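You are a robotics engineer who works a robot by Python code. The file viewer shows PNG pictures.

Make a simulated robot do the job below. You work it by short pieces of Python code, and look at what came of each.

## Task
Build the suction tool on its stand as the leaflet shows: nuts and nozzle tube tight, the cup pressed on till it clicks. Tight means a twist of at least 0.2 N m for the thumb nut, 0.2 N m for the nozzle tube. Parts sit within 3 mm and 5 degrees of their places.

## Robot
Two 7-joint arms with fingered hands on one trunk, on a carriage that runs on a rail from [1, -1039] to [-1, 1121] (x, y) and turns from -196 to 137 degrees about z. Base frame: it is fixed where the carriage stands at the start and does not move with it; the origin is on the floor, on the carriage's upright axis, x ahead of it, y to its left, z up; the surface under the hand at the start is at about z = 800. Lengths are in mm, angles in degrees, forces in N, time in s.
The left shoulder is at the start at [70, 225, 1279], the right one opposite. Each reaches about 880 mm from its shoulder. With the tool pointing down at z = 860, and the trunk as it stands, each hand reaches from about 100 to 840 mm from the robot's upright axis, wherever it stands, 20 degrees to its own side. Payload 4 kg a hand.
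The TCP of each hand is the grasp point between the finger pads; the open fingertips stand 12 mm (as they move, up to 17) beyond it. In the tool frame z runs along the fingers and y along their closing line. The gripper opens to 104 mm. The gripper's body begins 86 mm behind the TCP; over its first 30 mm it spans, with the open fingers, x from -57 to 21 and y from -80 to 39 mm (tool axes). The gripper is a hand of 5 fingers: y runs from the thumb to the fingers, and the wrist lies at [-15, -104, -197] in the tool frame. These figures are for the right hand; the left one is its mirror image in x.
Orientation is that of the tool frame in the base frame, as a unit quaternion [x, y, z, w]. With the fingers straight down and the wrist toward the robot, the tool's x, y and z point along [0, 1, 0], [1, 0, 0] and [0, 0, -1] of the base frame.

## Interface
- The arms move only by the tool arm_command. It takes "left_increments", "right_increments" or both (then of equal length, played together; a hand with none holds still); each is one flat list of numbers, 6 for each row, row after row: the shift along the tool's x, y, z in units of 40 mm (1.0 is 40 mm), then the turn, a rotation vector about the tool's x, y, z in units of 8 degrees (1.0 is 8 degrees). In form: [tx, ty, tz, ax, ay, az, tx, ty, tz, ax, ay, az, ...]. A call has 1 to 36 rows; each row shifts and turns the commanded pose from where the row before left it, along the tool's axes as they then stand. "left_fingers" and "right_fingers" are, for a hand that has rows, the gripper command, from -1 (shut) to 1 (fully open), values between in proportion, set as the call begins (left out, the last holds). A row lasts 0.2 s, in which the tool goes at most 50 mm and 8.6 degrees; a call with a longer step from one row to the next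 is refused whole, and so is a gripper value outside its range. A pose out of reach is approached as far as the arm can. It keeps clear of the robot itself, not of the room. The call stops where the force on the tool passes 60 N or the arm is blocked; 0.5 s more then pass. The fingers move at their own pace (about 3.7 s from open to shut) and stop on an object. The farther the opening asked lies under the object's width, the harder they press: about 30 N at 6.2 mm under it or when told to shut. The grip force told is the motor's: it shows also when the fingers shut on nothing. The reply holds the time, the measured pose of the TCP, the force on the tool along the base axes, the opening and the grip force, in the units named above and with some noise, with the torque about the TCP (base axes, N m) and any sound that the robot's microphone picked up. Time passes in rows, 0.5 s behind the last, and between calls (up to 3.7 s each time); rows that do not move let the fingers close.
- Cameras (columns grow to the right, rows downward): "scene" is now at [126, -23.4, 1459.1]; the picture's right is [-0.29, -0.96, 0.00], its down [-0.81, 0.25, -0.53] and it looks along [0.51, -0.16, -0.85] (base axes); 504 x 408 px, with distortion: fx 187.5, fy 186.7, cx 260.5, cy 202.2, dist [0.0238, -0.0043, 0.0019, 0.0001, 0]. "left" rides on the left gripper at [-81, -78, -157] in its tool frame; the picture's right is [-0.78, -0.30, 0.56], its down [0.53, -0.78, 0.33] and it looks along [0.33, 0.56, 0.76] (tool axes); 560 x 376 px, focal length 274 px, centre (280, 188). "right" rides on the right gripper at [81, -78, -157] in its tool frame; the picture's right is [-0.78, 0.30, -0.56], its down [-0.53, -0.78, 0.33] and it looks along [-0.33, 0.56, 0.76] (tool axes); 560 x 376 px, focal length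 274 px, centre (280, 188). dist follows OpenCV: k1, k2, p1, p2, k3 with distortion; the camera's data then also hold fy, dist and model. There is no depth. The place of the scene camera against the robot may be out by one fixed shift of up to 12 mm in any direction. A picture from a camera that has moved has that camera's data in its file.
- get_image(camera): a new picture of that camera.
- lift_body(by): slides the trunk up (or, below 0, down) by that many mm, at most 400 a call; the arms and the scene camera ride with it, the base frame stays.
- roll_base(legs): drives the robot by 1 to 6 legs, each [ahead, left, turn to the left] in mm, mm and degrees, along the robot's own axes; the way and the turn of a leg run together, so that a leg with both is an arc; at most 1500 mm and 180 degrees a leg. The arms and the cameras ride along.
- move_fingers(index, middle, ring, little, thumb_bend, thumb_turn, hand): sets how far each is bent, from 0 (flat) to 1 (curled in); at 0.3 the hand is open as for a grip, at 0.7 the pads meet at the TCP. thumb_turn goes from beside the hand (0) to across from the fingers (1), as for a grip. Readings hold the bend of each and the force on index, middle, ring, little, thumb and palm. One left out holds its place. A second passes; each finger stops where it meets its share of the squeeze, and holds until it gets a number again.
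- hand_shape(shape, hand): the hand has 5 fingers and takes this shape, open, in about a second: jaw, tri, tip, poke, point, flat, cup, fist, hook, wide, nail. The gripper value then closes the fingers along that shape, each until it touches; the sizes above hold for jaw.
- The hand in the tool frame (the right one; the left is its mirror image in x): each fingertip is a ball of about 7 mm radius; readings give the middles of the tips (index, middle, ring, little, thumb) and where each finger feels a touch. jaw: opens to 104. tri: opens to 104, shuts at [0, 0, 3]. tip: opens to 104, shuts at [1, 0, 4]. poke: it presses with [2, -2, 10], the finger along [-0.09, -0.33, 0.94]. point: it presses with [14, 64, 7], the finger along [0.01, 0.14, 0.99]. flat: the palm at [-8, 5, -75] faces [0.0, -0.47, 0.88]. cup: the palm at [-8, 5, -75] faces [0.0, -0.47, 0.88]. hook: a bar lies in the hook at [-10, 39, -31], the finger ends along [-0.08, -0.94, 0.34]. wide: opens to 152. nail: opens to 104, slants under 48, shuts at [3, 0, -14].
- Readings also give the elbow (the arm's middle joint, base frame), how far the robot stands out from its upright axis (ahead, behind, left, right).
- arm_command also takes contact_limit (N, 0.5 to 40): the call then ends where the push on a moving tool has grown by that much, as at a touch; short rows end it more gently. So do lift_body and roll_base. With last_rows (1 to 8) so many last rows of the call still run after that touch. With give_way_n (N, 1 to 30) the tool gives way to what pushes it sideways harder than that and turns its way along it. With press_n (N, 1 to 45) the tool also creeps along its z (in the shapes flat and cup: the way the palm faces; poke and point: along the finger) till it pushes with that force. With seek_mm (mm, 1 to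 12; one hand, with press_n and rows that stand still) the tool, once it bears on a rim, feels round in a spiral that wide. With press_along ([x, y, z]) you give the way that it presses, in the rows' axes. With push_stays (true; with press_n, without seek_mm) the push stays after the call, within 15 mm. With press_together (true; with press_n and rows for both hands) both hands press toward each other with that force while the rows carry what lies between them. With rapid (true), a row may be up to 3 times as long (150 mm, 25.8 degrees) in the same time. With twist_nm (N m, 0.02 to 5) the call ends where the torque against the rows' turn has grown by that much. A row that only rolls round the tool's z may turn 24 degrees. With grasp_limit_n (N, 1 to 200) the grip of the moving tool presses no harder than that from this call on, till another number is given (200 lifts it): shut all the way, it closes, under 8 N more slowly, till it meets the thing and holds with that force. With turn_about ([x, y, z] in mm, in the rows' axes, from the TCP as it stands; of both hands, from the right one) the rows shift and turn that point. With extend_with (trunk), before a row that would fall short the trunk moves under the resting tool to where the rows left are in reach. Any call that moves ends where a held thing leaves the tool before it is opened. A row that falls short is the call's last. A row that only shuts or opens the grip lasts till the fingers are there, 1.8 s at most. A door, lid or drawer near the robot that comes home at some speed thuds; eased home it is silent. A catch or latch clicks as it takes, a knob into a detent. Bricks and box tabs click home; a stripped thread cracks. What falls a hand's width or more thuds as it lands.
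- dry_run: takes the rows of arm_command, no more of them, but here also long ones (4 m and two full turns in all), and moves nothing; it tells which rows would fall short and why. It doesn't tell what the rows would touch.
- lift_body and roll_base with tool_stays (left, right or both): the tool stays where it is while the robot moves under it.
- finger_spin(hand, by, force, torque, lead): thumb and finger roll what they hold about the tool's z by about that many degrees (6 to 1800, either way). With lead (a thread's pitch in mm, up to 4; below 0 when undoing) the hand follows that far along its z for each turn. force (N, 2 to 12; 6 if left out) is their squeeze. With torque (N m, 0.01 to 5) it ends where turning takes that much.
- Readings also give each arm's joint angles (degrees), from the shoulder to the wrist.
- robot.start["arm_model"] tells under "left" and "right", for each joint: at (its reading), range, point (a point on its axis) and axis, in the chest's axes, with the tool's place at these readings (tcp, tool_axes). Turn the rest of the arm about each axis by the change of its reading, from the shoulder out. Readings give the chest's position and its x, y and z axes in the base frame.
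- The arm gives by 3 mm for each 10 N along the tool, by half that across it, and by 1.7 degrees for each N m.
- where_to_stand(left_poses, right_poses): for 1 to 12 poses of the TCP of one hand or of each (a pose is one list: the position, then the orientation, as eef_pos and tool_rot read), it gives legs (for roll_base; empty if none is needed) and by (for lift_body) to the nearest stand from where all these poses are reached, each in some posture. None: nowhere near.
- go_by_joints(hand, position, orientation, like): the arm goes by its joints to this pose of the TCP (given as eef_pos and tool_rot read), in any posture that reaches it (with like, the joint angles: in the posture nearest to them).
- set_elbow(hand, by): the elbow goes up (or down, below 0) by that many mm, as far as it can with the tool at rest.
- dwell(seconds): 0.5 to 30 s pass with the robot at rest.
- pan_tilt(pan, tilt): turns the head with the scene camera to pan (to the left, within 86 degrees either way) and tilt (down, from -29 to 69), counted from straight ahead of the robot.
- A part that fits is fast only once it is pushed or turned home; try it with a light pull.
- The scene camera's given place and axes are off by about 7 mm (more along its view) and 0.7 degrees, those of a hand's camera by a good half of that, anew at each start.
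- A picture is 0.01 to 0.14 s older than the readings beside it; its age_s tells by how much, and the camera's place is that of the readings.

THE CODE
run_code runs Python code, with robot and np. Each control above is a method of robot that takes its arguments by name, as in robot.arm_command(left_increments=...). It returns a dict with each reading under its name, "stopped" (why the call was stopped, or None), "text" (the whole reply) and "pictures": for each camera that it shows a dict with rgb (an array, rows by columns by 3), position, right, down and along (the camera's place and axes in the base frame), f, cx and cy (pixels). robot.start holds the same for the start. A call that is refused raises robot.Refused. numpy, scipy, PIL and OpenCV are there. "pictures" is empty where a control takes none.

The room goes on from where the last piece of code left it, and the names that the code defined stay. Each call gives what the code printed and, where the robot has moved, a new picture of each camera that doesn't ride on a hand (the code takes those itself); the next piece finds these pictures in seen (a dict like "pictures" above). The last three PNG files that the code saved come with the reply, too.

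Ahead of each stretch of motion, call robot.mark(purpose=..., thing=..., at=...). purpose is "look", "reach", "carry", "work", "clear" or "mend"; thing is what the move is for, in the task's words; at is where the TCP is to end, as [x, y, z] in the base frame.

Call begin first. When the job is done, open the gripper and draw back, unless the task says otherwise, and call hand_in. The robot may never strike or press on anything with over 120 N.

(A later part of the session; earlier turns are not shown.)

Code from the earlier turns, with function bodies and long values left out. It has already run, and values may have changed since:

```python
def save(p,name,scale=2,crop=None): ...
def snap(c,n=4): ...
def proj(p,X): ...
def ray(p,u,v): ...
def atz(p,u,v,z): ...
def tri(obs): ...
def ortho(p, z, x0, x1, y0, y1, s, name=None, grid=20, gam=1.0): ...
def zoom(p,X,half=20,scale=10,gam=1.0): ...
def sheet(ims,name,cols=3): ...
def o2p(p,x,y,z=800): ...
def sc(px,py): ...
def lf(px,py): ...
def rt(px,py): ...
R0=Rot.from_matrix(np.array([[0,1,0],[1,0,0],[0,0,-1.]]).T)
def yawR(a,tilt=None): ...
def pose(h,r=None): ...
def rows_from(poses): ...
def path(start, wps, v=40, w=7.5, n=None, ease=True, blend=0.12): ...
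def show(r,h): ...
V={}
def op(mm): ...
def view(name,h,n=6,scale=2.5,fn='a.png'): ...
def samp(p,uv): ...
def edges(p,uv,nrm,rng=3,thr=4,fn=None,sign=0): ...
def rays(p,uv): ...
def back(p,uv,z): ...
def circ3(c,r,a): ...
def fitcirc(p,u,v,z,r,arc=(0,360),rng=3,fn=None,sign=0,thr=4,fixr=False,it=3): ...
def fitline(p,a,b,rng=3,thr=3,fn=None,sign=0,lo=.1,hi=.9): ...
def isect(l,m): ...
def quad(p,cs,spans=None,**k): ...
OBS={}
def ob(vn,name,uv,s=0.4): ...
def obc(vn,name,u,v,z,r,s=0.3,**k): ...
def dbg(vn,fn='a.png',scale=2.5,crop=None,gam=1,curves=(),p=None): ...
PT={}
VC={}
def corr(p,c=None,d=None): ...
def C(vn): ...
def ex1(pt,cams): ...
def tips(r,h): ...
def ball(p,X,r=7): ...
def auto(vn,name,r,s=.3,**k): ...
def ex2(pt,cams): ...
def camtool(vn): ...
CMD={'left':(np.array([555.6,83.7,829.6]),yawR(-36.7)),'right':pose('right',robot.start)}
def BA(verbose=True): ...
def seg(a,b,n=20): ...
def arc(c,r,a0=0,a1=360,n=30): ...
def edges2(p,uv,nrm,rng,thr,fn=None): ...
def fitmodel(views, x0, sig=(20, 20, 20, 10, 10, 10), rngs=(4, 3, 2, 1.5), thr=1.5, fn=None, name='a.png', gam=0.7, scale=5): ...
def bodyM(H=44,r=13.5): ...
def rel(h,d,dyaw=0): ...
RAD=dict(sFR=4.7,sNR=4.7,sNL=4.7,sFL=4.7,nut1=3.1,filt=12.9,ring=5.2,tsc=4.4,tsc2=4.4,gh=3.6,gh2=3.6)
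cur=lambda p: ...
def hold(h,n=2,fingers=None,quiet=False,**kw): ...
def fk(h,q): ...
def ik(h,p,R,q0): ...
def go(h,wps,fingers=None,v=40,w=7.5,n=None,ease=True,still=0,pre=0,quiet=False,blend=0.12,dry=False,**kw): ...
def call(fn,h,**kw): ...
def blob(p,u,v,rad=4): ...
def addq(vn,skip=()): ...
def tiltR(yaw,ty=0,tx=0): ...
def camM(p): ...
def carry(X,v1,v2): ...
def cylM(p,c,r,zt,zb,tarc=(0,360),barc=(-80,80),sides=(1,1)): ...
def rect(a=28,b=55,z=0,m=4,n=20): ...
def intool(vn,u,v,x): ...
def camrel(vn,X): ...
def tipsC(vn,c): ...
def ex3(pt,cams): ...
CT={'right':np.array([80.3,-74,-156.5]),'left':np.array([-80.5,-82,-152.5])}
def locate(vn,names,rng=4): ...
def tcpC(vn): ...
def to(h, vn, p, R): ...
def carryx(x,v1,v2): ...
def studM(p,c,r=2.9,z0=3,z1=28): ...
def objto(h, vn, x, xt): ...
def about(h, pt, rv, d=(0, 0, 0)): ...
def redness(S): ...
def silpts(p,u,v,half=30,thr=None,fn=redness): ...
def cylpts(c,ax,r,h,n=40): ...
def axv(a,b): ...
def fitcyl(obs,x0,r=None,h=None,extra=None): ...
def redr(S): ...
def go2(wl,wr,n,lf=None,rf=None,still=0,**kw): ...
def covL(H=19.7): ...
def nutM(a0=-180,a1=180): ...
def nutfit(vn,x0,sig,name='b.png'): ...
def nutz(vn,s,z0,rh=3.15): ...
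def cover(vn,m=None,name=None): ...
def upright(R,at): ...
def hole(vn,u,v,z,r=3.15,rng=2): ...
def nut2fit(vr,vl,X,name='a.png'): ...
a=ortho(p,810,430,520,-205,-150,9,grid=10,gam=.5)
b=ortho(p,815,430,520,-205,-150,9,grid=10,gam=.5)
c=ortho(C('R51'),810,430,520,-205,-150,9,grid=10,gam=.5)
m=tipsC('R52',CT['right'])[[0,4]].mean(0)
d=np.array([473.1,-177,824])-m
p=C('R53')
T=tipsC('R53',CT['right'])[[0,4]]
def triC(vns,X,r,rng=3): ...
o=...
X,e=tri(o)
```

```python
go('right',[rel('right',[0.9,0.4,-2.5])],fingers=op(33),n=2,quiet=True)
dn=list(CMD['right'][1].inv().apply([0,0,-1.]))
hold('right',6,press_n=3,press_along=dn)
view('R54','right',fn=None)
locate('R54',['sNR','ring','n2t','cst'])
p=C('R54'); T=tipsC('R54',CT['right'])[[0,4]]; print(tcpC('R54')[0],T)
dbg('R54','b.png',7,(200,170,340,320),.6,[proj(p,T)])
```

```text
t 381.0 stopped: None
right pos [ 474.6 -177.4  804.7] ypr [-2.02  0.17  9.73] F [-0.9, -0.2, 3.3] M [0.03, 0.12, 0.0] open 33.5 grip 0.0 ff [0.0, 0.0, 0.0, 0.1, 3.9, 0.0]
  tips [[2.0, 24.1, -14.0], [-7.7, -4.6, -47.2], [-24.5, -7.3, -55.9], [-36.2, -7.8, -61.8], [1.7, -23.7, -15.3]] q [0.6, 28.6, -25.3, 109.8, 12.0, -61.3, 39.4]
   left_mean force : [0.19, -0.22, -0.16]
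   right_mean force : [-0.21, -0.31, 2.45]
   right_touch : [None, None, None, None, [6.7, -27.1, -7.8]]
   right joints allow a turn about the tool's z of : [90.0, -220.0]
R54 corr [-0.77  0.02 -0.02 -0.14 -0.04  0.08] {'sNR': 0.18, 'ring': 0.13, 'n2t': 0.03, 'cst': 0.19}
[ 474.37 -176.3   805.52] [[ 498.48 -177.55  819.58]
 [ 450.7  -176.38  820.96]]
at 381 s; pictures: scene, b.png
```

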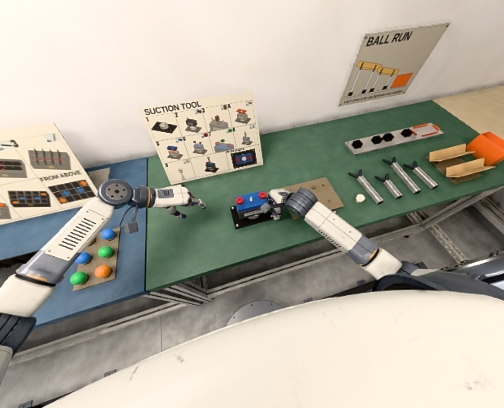

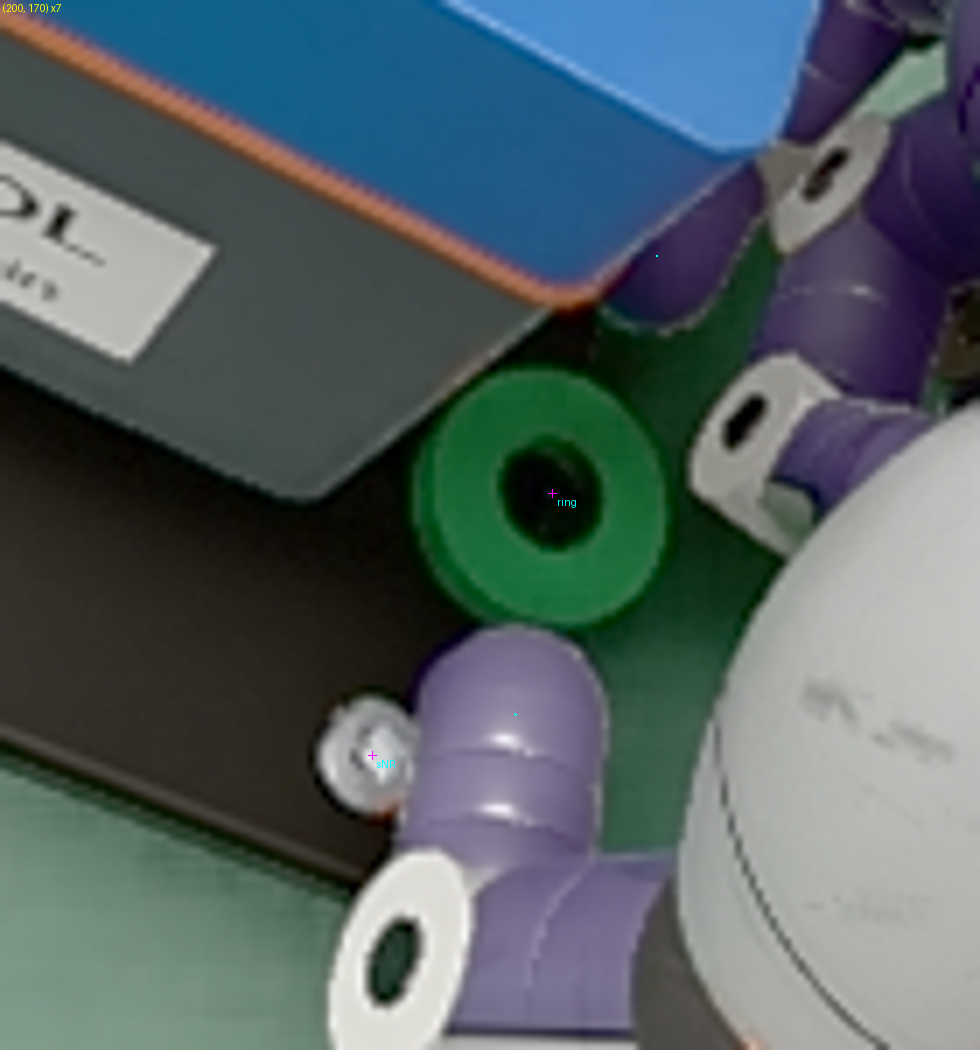

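```python
Rn=tiltR(7,11.5); nm=np.array([1.6,-0.5,-6.5])
ptg=np.array([473.1,-175.7,813.5])-Rn.apply(nm); print(ptg)
a=to('right','R54',ptg,Rn)
go('right',[rel('right',[0,0,1.5]),a],v=3,w=3,quiet=False)
dn=list(CMD['right'][1].inv().apply([0,0,-1.]))
hold('right',6,press_n=3,press_along=dn)
view('R55','right',fn='a.png')
locate('R55',['sNR','ring','n2t','cst'])
p=C('R55'); T=tipsC('R55',CT['right'])[[0,4]]; print(tcpC('R55')[0],T)
def touches(vn):
    a,A=tcpC(vn); h=V[vn]['hand']
    return [None if t is None else a+A.apply(t) for t in V[vn]['r'].get(h+'_touch',[])]
print(touches('R55'))
dbg('R55','b.png',7,(200,170,340,320),.6,[proj(p,T)])
```

```text
[ 473.63 -175.91  806.81]
t 382.5 stopped: None
right pos [ 473.8 -176.2  805. ] ypr [ 6.99 -0.23 11.7 ] F [0.3, -0.1, -0.1] M [-0.02, 0.0, 0.05] open 33.0 grip 0.0 ff [0.1, 0.0, 0.0, 0.1, 0.1, 0.0]
  tips [[2.0, 24.1, -14.0], [-7.7, -4.6, -47.2], [-24.5, -7.3, -55.9], [-36.2, -7.8, -61.8], [1.7, -23.7, -15.3]] q [2.3, 33.5, -26.8, 108.3, 22.9, -55.2, 31.2]
   right joints allow a turn about the tool's z of : [100.0, -210.0]
  err [-0.06  0.8  -0.99] [ 0.22 -0.2  -0.01]
t 383.9 stopped: None
right pos [ 473.8 -175.7  800.7] ypr [ 6.97 -0.39 11.69] F [-0.3, -0.2, 4.1] M [0.03, 0.03, 0.04] open 33.2 grip 0.0 ff [1.9, 0.0, 0.1, 0.1, 2.0, 0.0]
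  tips [[2.0, 24.1, -14.0], [-7.7, -4.6, -47.2], [-24.5, -7.3, -55.9], [-36.2, -7.8, -61.8], [1.7, -23.7, -15.3]] q [2.1, 33.4, -26.9, 107.9, 22.8, -54.7, 31.1]
   left_mean force : [-0.09, 0.14, -0.16]
   right_mean force : [0.25, 0.0, 1.89]
   right_touch : [[-2.0, 18.7, -7.8], None, None, None, [2.2, -23.8, -7.1]]
   right joints allow a turn about the tool's z of : [100.0, -210.0]
R55 corr [-0.01  0.    0.06 -0.04 -0.01  0.05] {'sNR': 0.11, 'ring': 0.14, 'n2t': 0.13, 'cst': 0.14}
[ 473.61 -175.22  802.97] [[ 497.54 -173.17  817.24]
 [ 450.15 -179.53  818.13]]
[array([ 492.55, -176.47,  810.33]), None, None, None, array([ 449.85, -177.4 ,  810.2 ])]
at 384 s; pictures: scene, a.png, b.png
```

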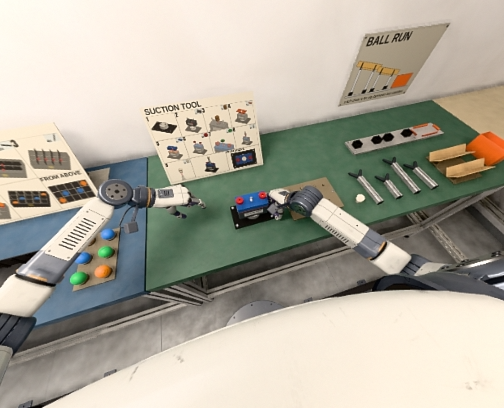

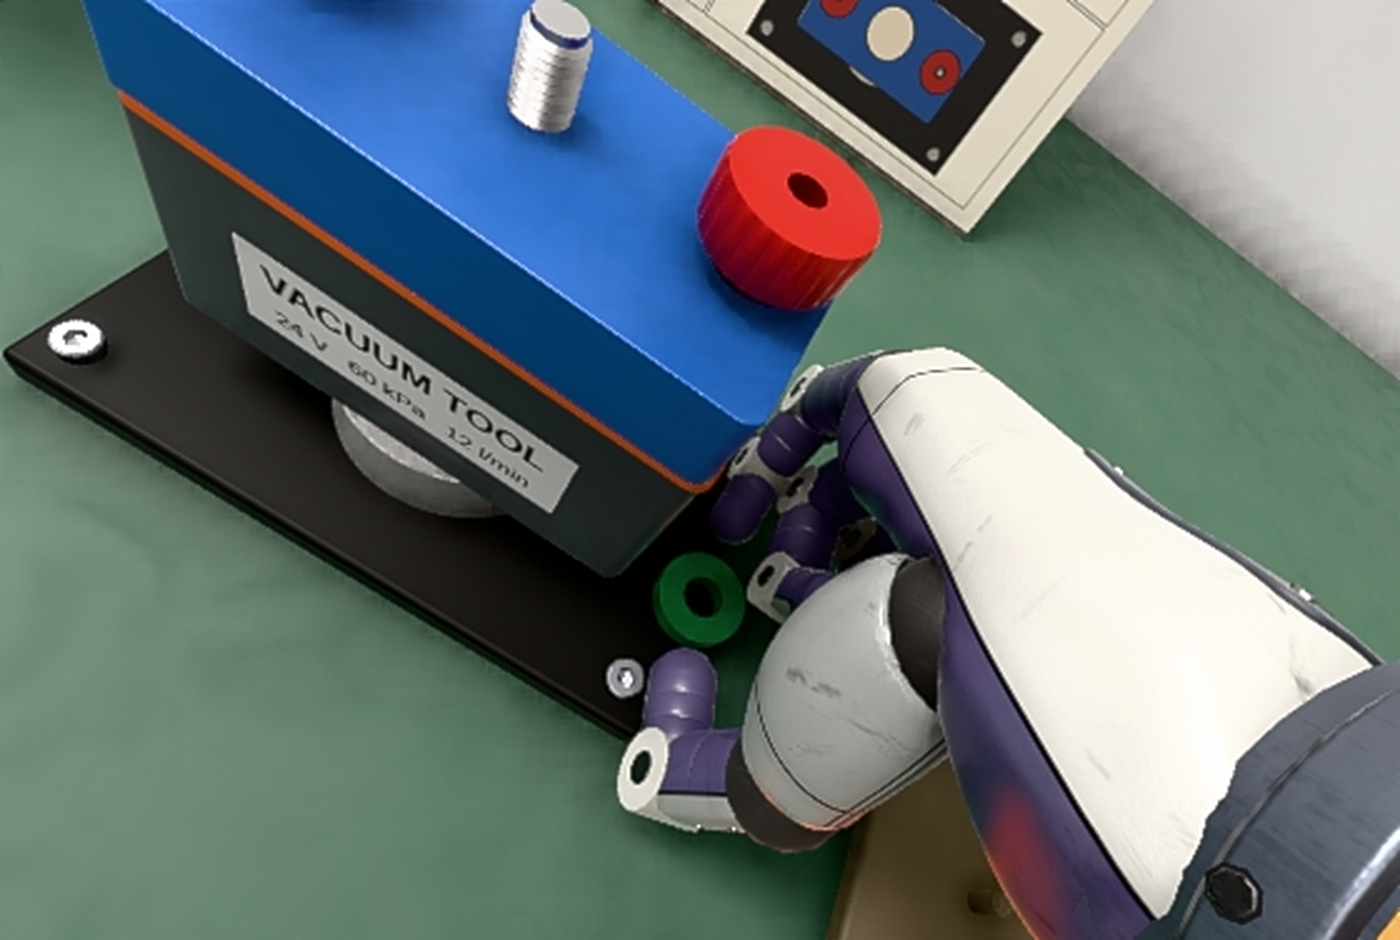

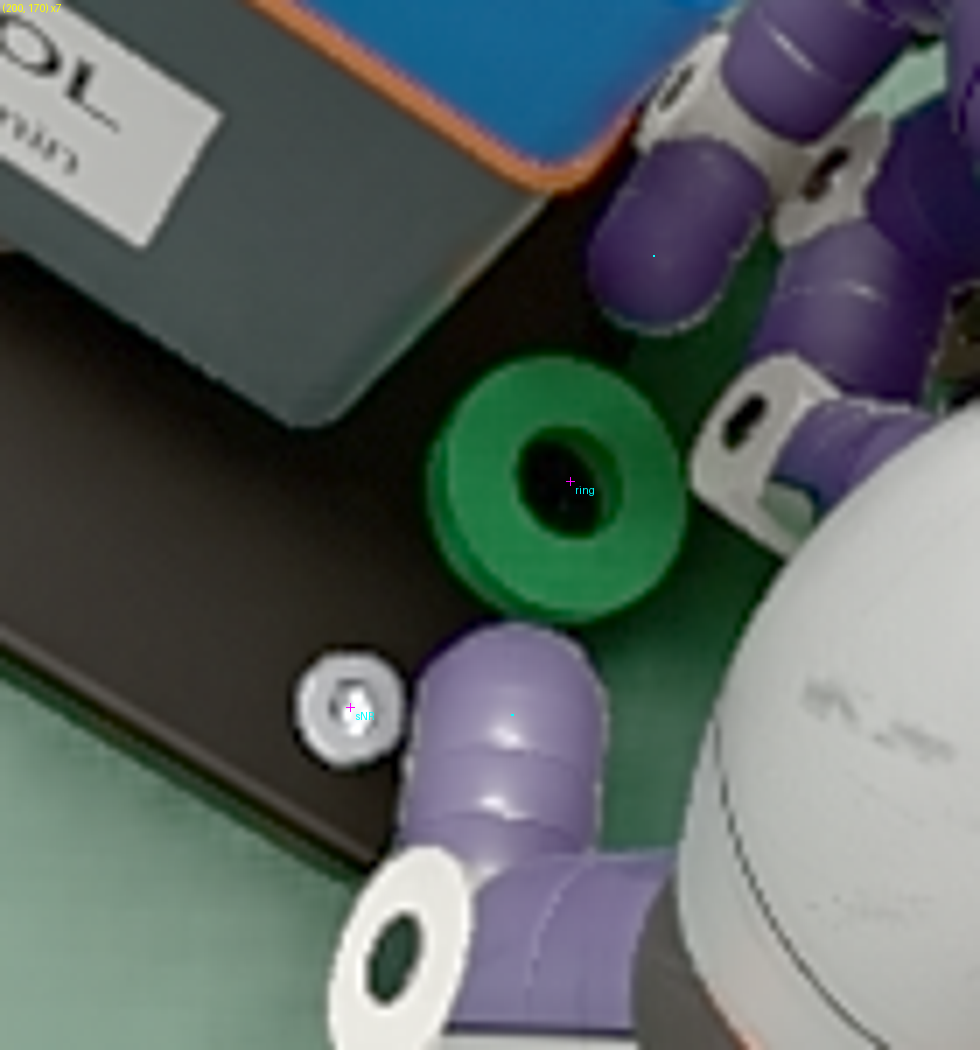

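```python
hold('right',7,fingers=-1,grasp_limit_n=5,press_n=2.5,press_along=dn)
view('R56','right',fn=None)
locate('R56',['sNR','sNL','n2t','cst'])
p=C('R56'); T=tipsC('R56',CT['right'])[[0,4]]; print(tcpC('R56')[0],T); print(touches('R56'))
dbg('R56','b.png',7,(200,170,340,320),.6,[proj(p,T)])
```

```text
t 386.2 stopped: None
right pos [ 473.5 -175.6  800.9] ypr [ 6.98 -0.31 11.77] F [-0.8, -0.6, 1.5] M [0.01, 0.0, 0.0] open 19.2 grip 5.3 ff [5.7, 0.1, 0.1, 0.1, 6.3, 0.0]
  tips [[3.2, 16.0, -13.7], [-8.2, -3.2, -57.7], [-25.0, -5.8, -62.6], [-37.4, -6.8, -69.0], [3.4, -18.1, -15.6]] q [2.2, 33.4, -26.9, 108.0, 22.9, -54.9, 31.2]
   left_mean force : [-0.08, 0.08, 0.04]
   right_mean force : [-0.28, -0.05, 2.56]
   right_touch : [[3.0, 12.2, -10.6], None, None, None, [3.0, -11.8, -10.9]]
   right joints allow a turn about the tool's z of : [100.0, -210.0]
R56 corr [-0.1  -0.24  0.25 -0.11 -0.04  0.01] {'sNR': 0.17, 'sNL': 0.11, 'n2t': 0.13, 'cst': 0.23}
[ 473.27 -174.72  803.19] [[ 489.03 -172.45  817.34]
 [ 455.2  -176.79  819.06]]
[array([ 485.22, -172.48,  814.24]), None, None, None, array([ 461.41, -175.46,  814.41])]
at 386 s; pictures: scene, b.png
```

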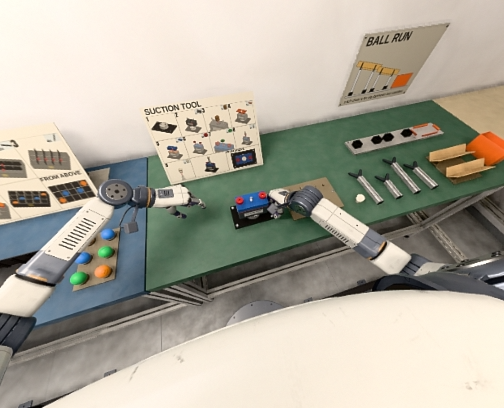

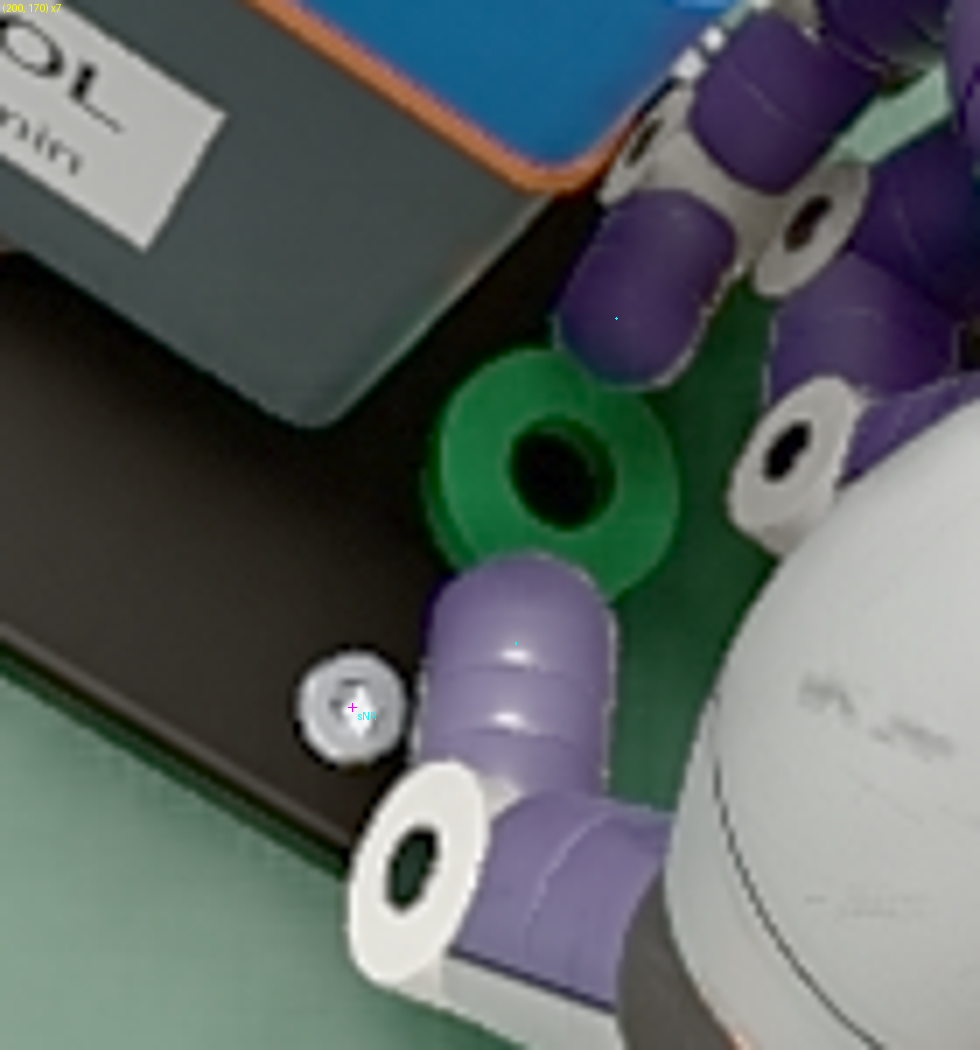

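```python
robot.mark(purpose='carry',thing='green ring',at=[484.6,-100,905])
go('right',[rel('right',[0,-2,12])],n=5)
view('R57','right',fn=None)
locate('R57',['sNR','sNL','n2t','cst'])
p=C('R57'); T=tipsC('R57',CT['right'])[[0,4]]; print(tcpC('R57')[0],T); print(touches('R57'))
dbg('R57','b.png',7,(200,170,340,320),.6,[proj(p,T)])
```

```text
t 387.5 stopped: None
right pos [ 474.7 -177.9  813.4] ypr [ 6.98 -0.31 11.77] F [-0.1, -0.7, 0.0] M [-0.01, -0.02, 0.01] open 19.6 grip 3.2 ff [2.3, 0.1, 0.0, 0.0, 2.2, 0.0]
  tips [[3.2, 16.0, -13.7], [-8.0, -3.5, -54.3], [-25.1, -4.6, -61.1], [-35.8, -6.8, -67.6], [2.1, -19.0, -15.7]] q [2.4, 34.1, -26.3, 109.7, 23.6, -56.5, 31.5]
   right_touch : [[3.9, 10.6, -8.0], None, None, None, [1.6, -13.2, -9.3]]
   right joints allow a turn about the tool's z of : [100.0, -210.0]
  err [ 1.2 -0.3  0.5] [-0. -0.  0.]
R57 corr [ 0.27  0.63  0.52 -0.09 -0.04 -0.  ] {'sNR': 0.07, 'sNL': 0.12, 'n2t': 0.1, 'cst': 0.16}
[ 473.44 -176.96  814.36] [[ 489.2  -174.69  828.51]
 [ 454.63 -180.41  830.05]]
[array([ 483.65, -173.51,  823.04]), None, None, None, array([ 460.32, -178.9 ,  823.71])]
at 388 s; pictures: scene, b.png
```

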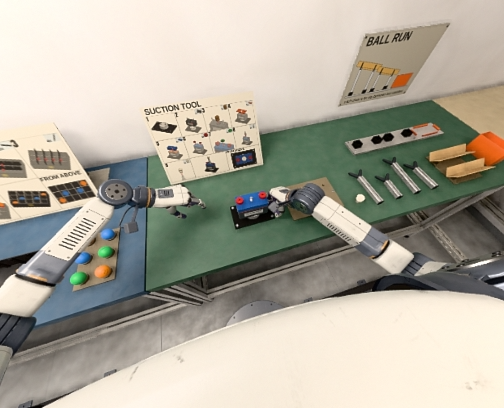

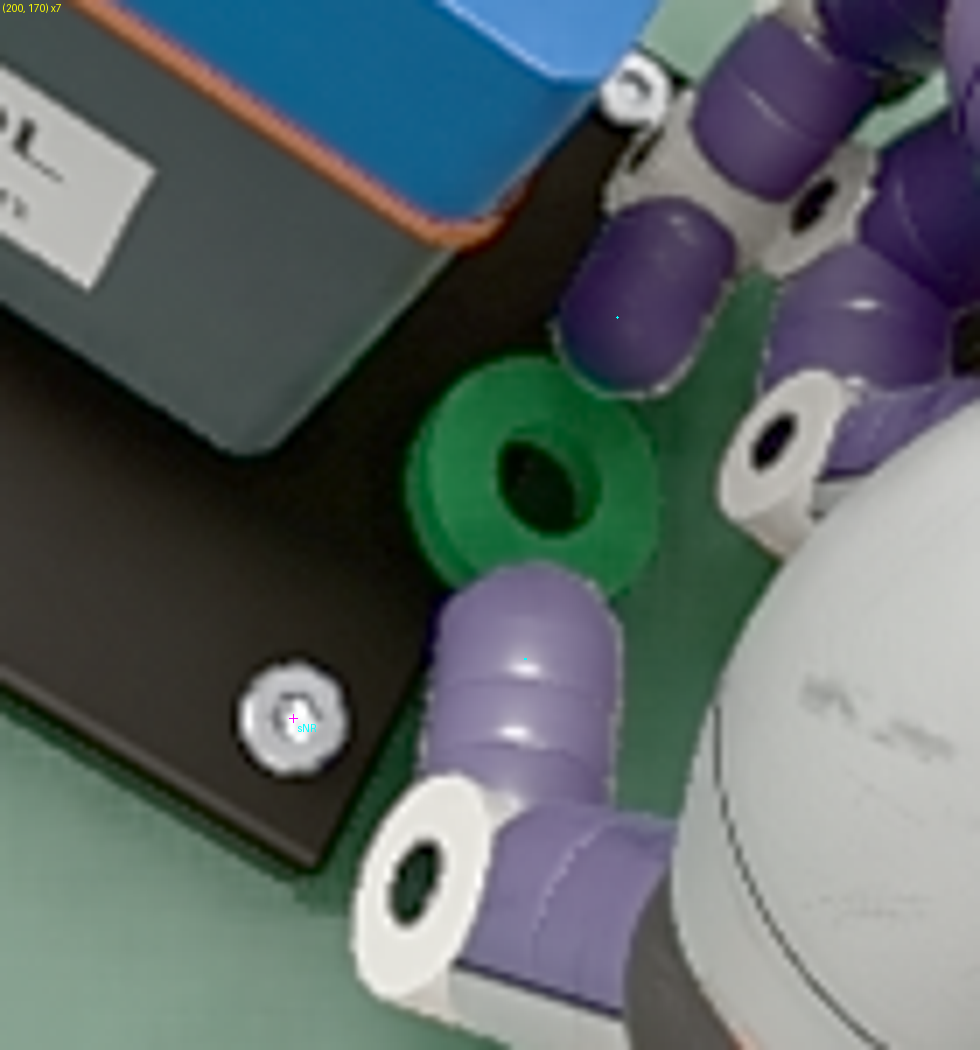

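```python
def ringM(yaw=0):
    return [arc([0,0,0],5.3,0,360,30),arc([0,0,0],12.5,35,140,16),arc([0,0,0],12.5,-130,-25,16),arc([0,0,-4.5],12.5,90,145,10),arc([0,0,-4.5],5.3,-80,20,10)]
gch=lambda a:a[...,1]-0.5*a[...,0]
xr=fitmodel([(C('R57'),ringM())],[472,-176.5,825,7,0,11],sig=(5,5,1.0,.01,10,10),rngs=(2,1.5,1.2,1),scale=10,gam=.5)
```

```text
fit [ 473.2  -176.81  823.56    7.      2.87    5.49] +- [0.3  0.13 0.61 0.01 0.62 0.66] med 0.15 80
at 388 s; pictures: a.png
```

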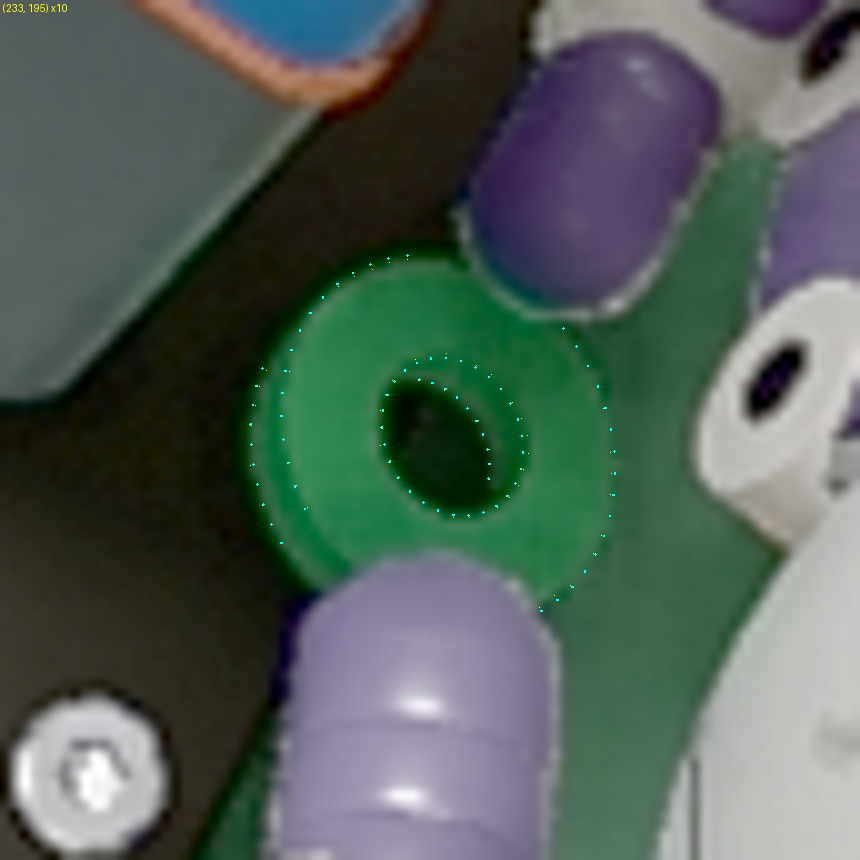

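```python
cs=PT['cst']
B=objto('right','R57',xr,[cs[0],cs[1],925,4,0,0])
A=(np.array([476,-186,912.]),CMD['right'][1])
A2=(np.array([479,-160,927.]),B[1])
A3=(B[0]+[0,-12,8],B[1])
print(B[0],(B[1]*R0.inv()).as_euler('ZYX',degrees=True))
go('right',[A,A2,A3,B],v=15)
view('R58','right',fn='a.png'); view('L31','left',fn=None)
locate('R58',['sNR','sNL','sFL','tsc','tsc2','n2t','n1t'])
p=C('R58'); T=tipsC('R58',CT['right'])[[0,4]]; print(tcpC('R58')[0],T); print(touches('R58'))
sheet([dbg('R58',None,7,(200,170,340,320),.6,[proj(p,T)]),dbg('L31',None,8,(220,10,330,120),.7)],'b.png')
```

```text
[485.37 -99.63 914.42] [ 4.28 -3.17  6.27]
t 390.9 stopped: None
right pos [485.2 -99.9 915.1] ypr [ 4.14 -3.14  6.05] F [0.9, 0.6, 0.0] M [-0.02, 0.0, -0.02] open 18.7 grip 2.8 ff [2.2, 0.0, 0.0, 0.1, 2.2, 0.1]
  tips [[3.8, 15.5, -13.6], [-7.4, -3.1, -52.5], [-25.1, -4.6, -61.1], [-35.8, -6.8, -67.6], [2.5, -18.5, -14.2]] q [14.5, 24.1, -35.1, 120.9, 8.9, -81.6, 41.2]
   right_touch : [[4.5, 11.3, -7.9], None, None, None, [3.2, -12.7, -7.6]]
   right joints allow a turn about the tool's z of : [60.0, -240.0]
  err [-0.17 -0.27  0.68] [-0.22  0.01 -0.16]
R58 corr [ 0.05 -1.1  -0.4  -0.02  0.01  0.01] {'sNR': 0.14, 'sNL': 0.13, 'sFL': 0.16, 'tsc': 0.01, 'n1t': 0.09}
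[485.13 -98.81 914.91] [[499.64 -95.41 929.66]
 [465.85 -99.21 928.26]]
[array([495.66, -94.39, 923.85]), None, None, None, array([471.88, -97.38, 922.1 ])]
at 391 s; pictures: scene, a.png, b.png
```

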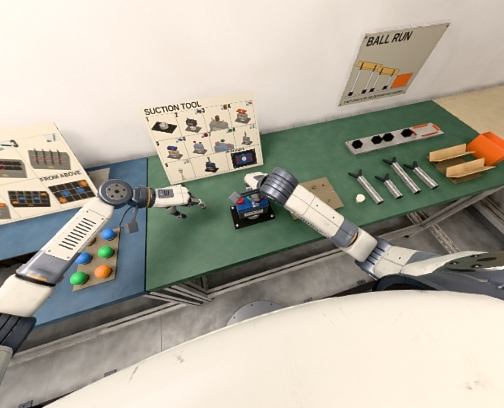

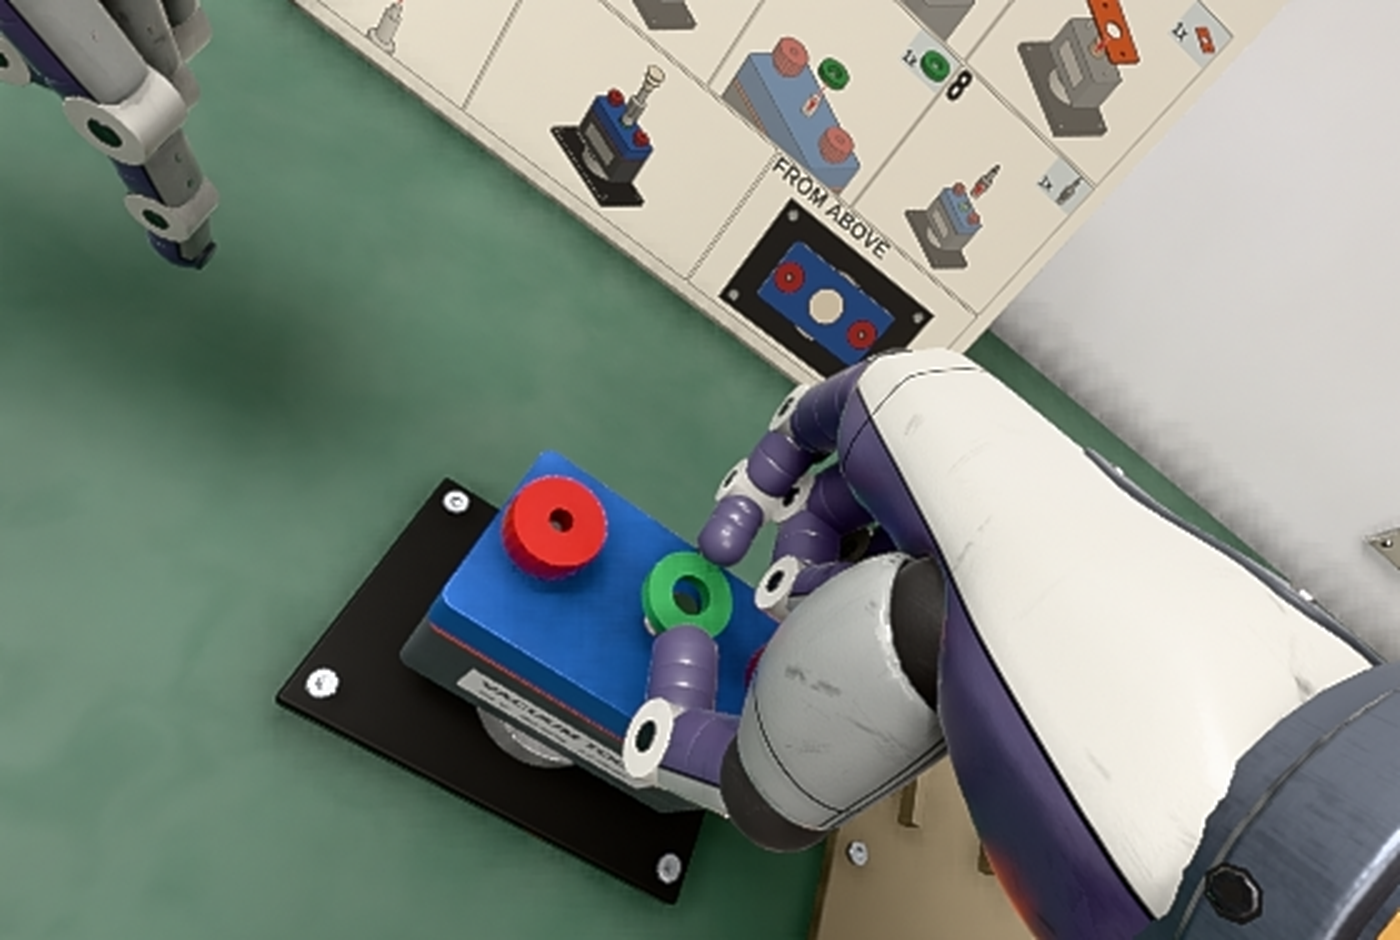

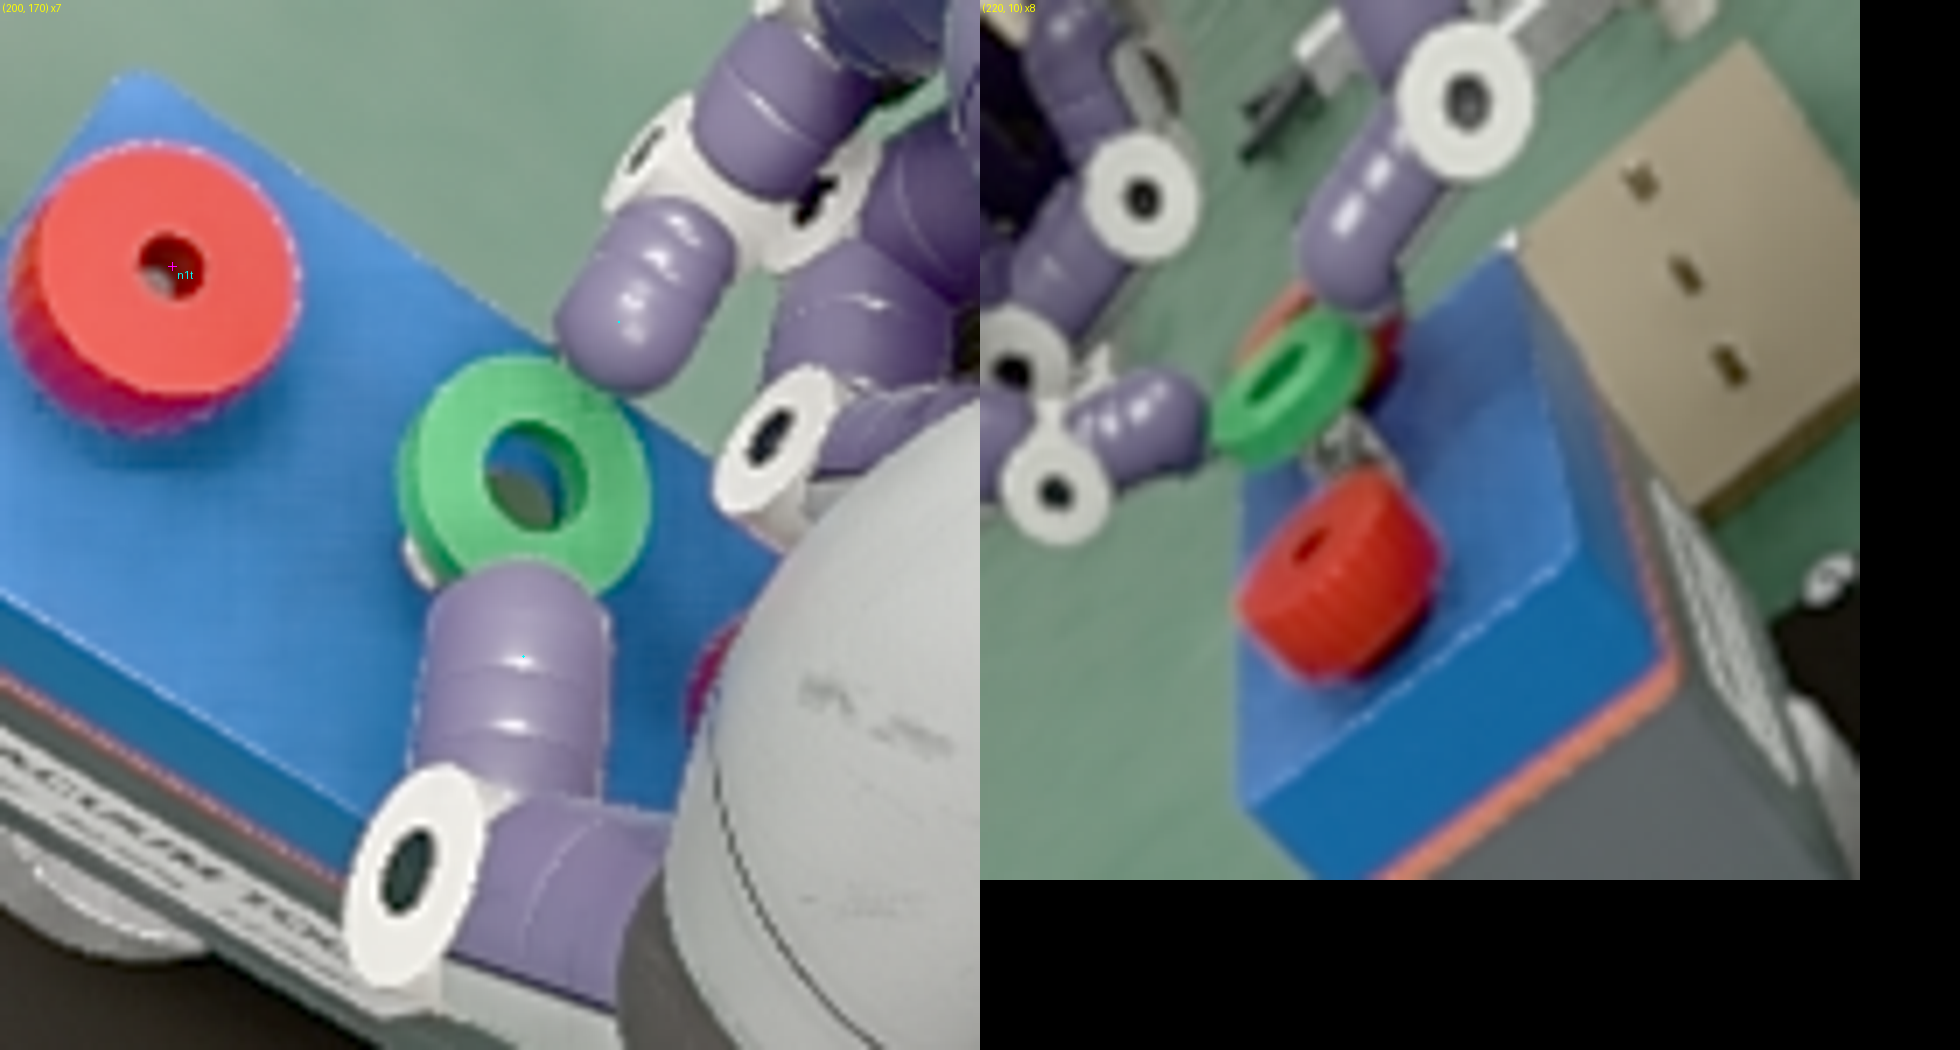

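```python
print([k_ for k_ in VC if k_.startswith('L')])
for vn in ['L25','L26','L27','L28','L29']:
    if vn in VC: print(vn,C(vn)['position'],C(vn)['along'])
locate('L30',['sNL','sFL','sNR','n1t','n2t']); print(C('L30')['position'],C('L30')['along'])
def CL(vn):
    p=dict(C('L30')); p['rgb']=V[vn]['rgb']; return p
p=CL('L30')
cv=[proj(p,circ3(PT[n],r,np.linspace(0,6.3,40))) for n,r in [('n1t',13),('n2t',13),('cst',4.2),('n1t',3.15),('n2t',3.15)]]
dbg('L30','b.png',9,(220,10,330,120),.7,cv,p=p)
RL=[arc([0,0,0],5.3,0,360,16),arc([0,0,0],12.5,-150,-30,16),arc([0,0,0],12.5,30,150,16),arc([0,0,-4.5],12.5,20,160,16)]
xr=fitmodel([(C('R58'),ringM()),(CL('L31'),RL)],[484.6,-97,925,4,0,0],sig=(5,5,3,.01,10,10),rngs=(2,1.5,1.2,1),scale=10,gam=.7); print(cs)
```

```text
['L0', 'L1', 'L2', 'L3', 'L4', 'L5', 'L6', 'L7', 'L8', 'L9', 'L11', 'L12', 'L13', 'L14', 'L15', 'L16', 'L17', 'L18', 'L19', 'L20', 'L21', 'L22', 'L23', 'L25', 'L26', 'L27']
L25 [ 418.09  217.7  1009.49] [ 0.39 -0.71 -0.59]
L26 [ 418.17  217.56 1009.9 ] [ 0.39 -0.71 -0.59]
L27 [ 417.86  217.28 1010.37] [ 0.39 -0.71 -0.59]
L30 corr [ 0.3  -0.34  0.38  0.03  0.01  0.04] {'sFL': 0.08, 'n1t': 0.34, 'n2t': 0.36}
[ 418.11  216.63 1009.89] [ 0.39 -0.71 -0.59]
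fit [483.99 -95.78 923.77   4.    -1.49  -1.72] +- [0.05 0.05 0.05 0.01 0.35 0.26] med 0.15 145
[484.56 -97.98 915.34]
at 391 s; pictures: b.png, a.png
```

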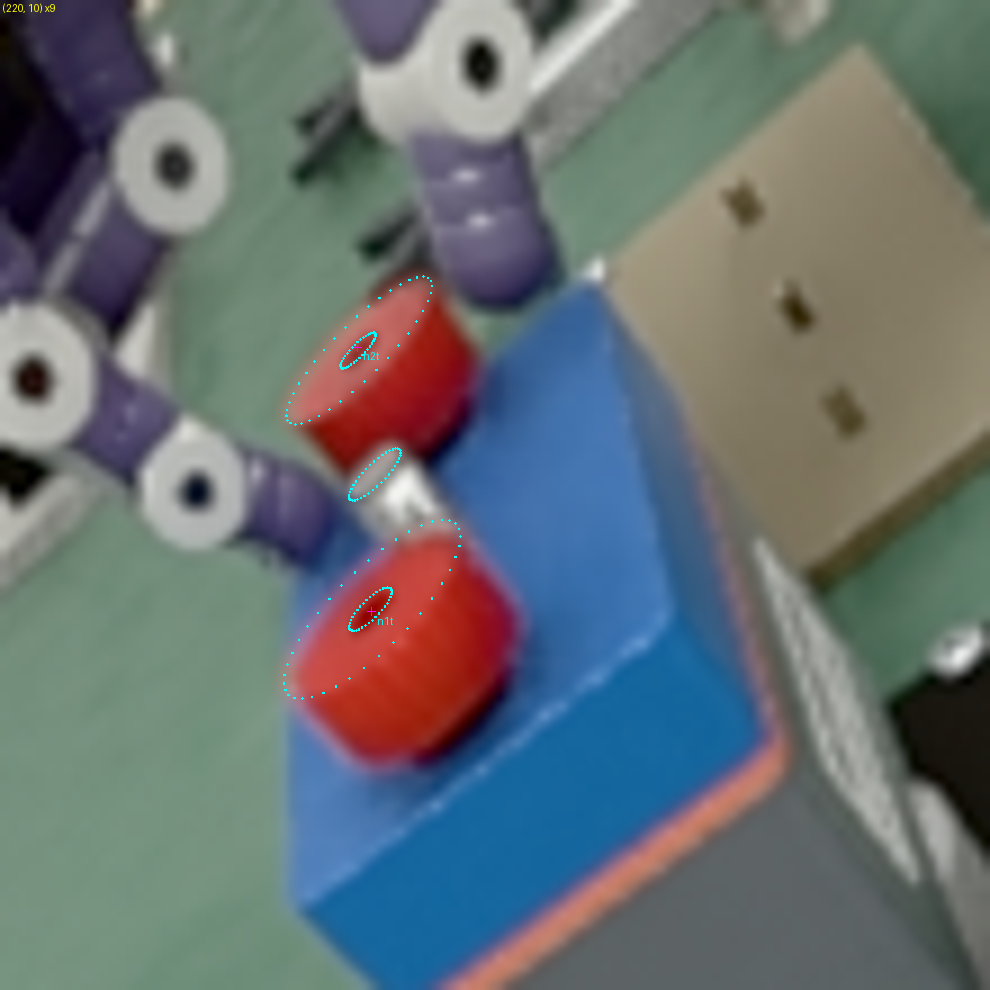

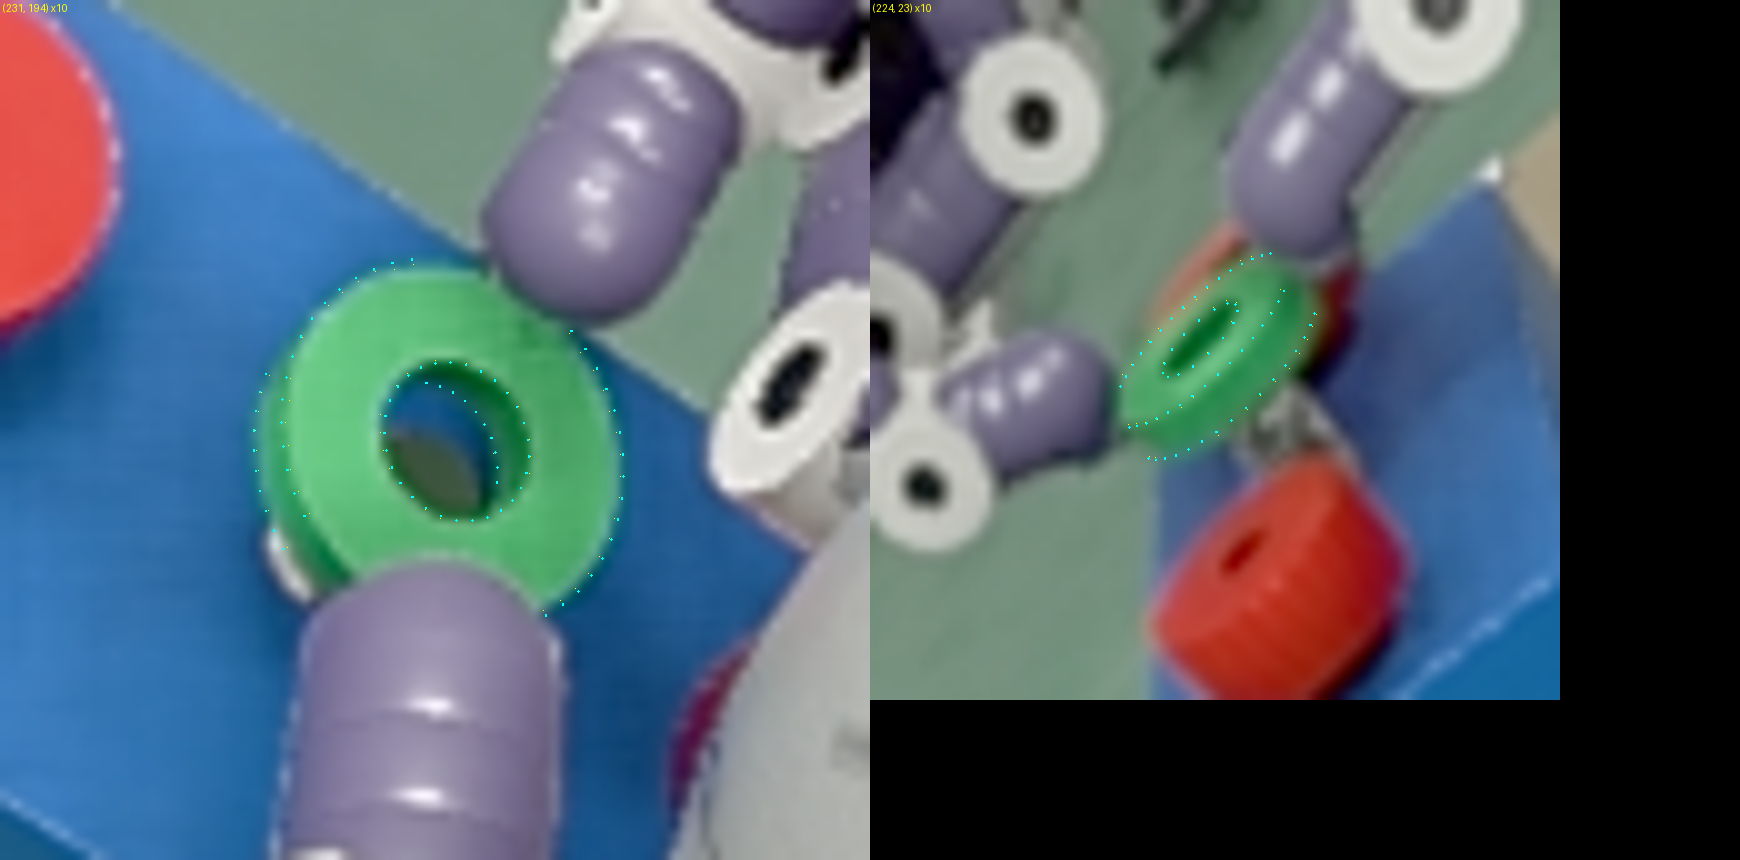

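```python
go('right',[objto('right','R58',xr,[cs[0],cs[1],920.9,4,-0.3,-0.3])],n=3)
def ringlook(rv,lv,x0):
    view(rv,'right',fn=None); view(lv,'left',fn=None)
    locate(rv,['sNR','sNL','sFL','tsc','tsc2','n1t'])
    def rM(): return [arc([0,0,0],5.4,0,360,30),arc([0,0,0],12.2,35,140,16),arc([0,0,0],12.2,-130,-25,16),arc([0,0,-4.5],12.2,90,145,10),arc([0,0,-4.5],5.4,-80,20,10)]
    x=fitmodel([(C(rv),rM()),(CL(lv),RL)],x0,sig=(5,5,3,.01,10,10),rngs=(2,1.5,1.2,1),scale=10,gam=.7); print('off',x[:2]-cs[:2]); return x
xr=ringlook('R59','L32',[cs[0],cs[1],920.9,4,0,0])
p=C('R59'); dbg('R59','b.png',14,(245,210,305,270),.7,[proj(p,circ3(cs,4.1,np.linspace(0,6.3,40)))])
```

```text
t 391.8 stopped: None
right pos [ 485.6 -101.   912.8] ypr [ 4.27 -1.82  7.48] F [0.3, 0.5, 0.3] M [0.01, 0.01, 0.0] open 18.7 grip 2.7 ff [2.1, 0.0, 0.0, 0.0, 2.1, 0.1]
  tips [[3.8, 15.5, -13.6], [-7.4, -3.1, -52.5], [-25.1, -4.6, -61.1], [-35.8, -6.8, -67.6], [2.5, -18.5, -14.2]] q [14.5, 24.3, -34.0, 120.2, 11.4, -81.2, 41.0]
   right_touch : [[5.2, 10.5, -7.5], None, None, None, [2.7, -12.8, -7.9]]
   right joints allow a turn about the tool's z of : [60.0, -230.0]
  err [-0.14  0.62  1.35] [-0.23  0.14  0.02]
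R59 corr [ 0.38  0.23  0.15 -0.06 -0.08  0.05] {'sNR': 0.01, 'sNL': 0.12, 'sFL': 0.03, 'tsc': 0.2, 'n1t': 0.16}
fit [484.87 -97.56 921.16   4.    -0.4   -1.19] +- [0.04 0.04 0.05 0.01 0.33 0.23] med 0.12 146
off [0.31 0.42]
at 392 s; pictures: scene, a.png, b.png
```

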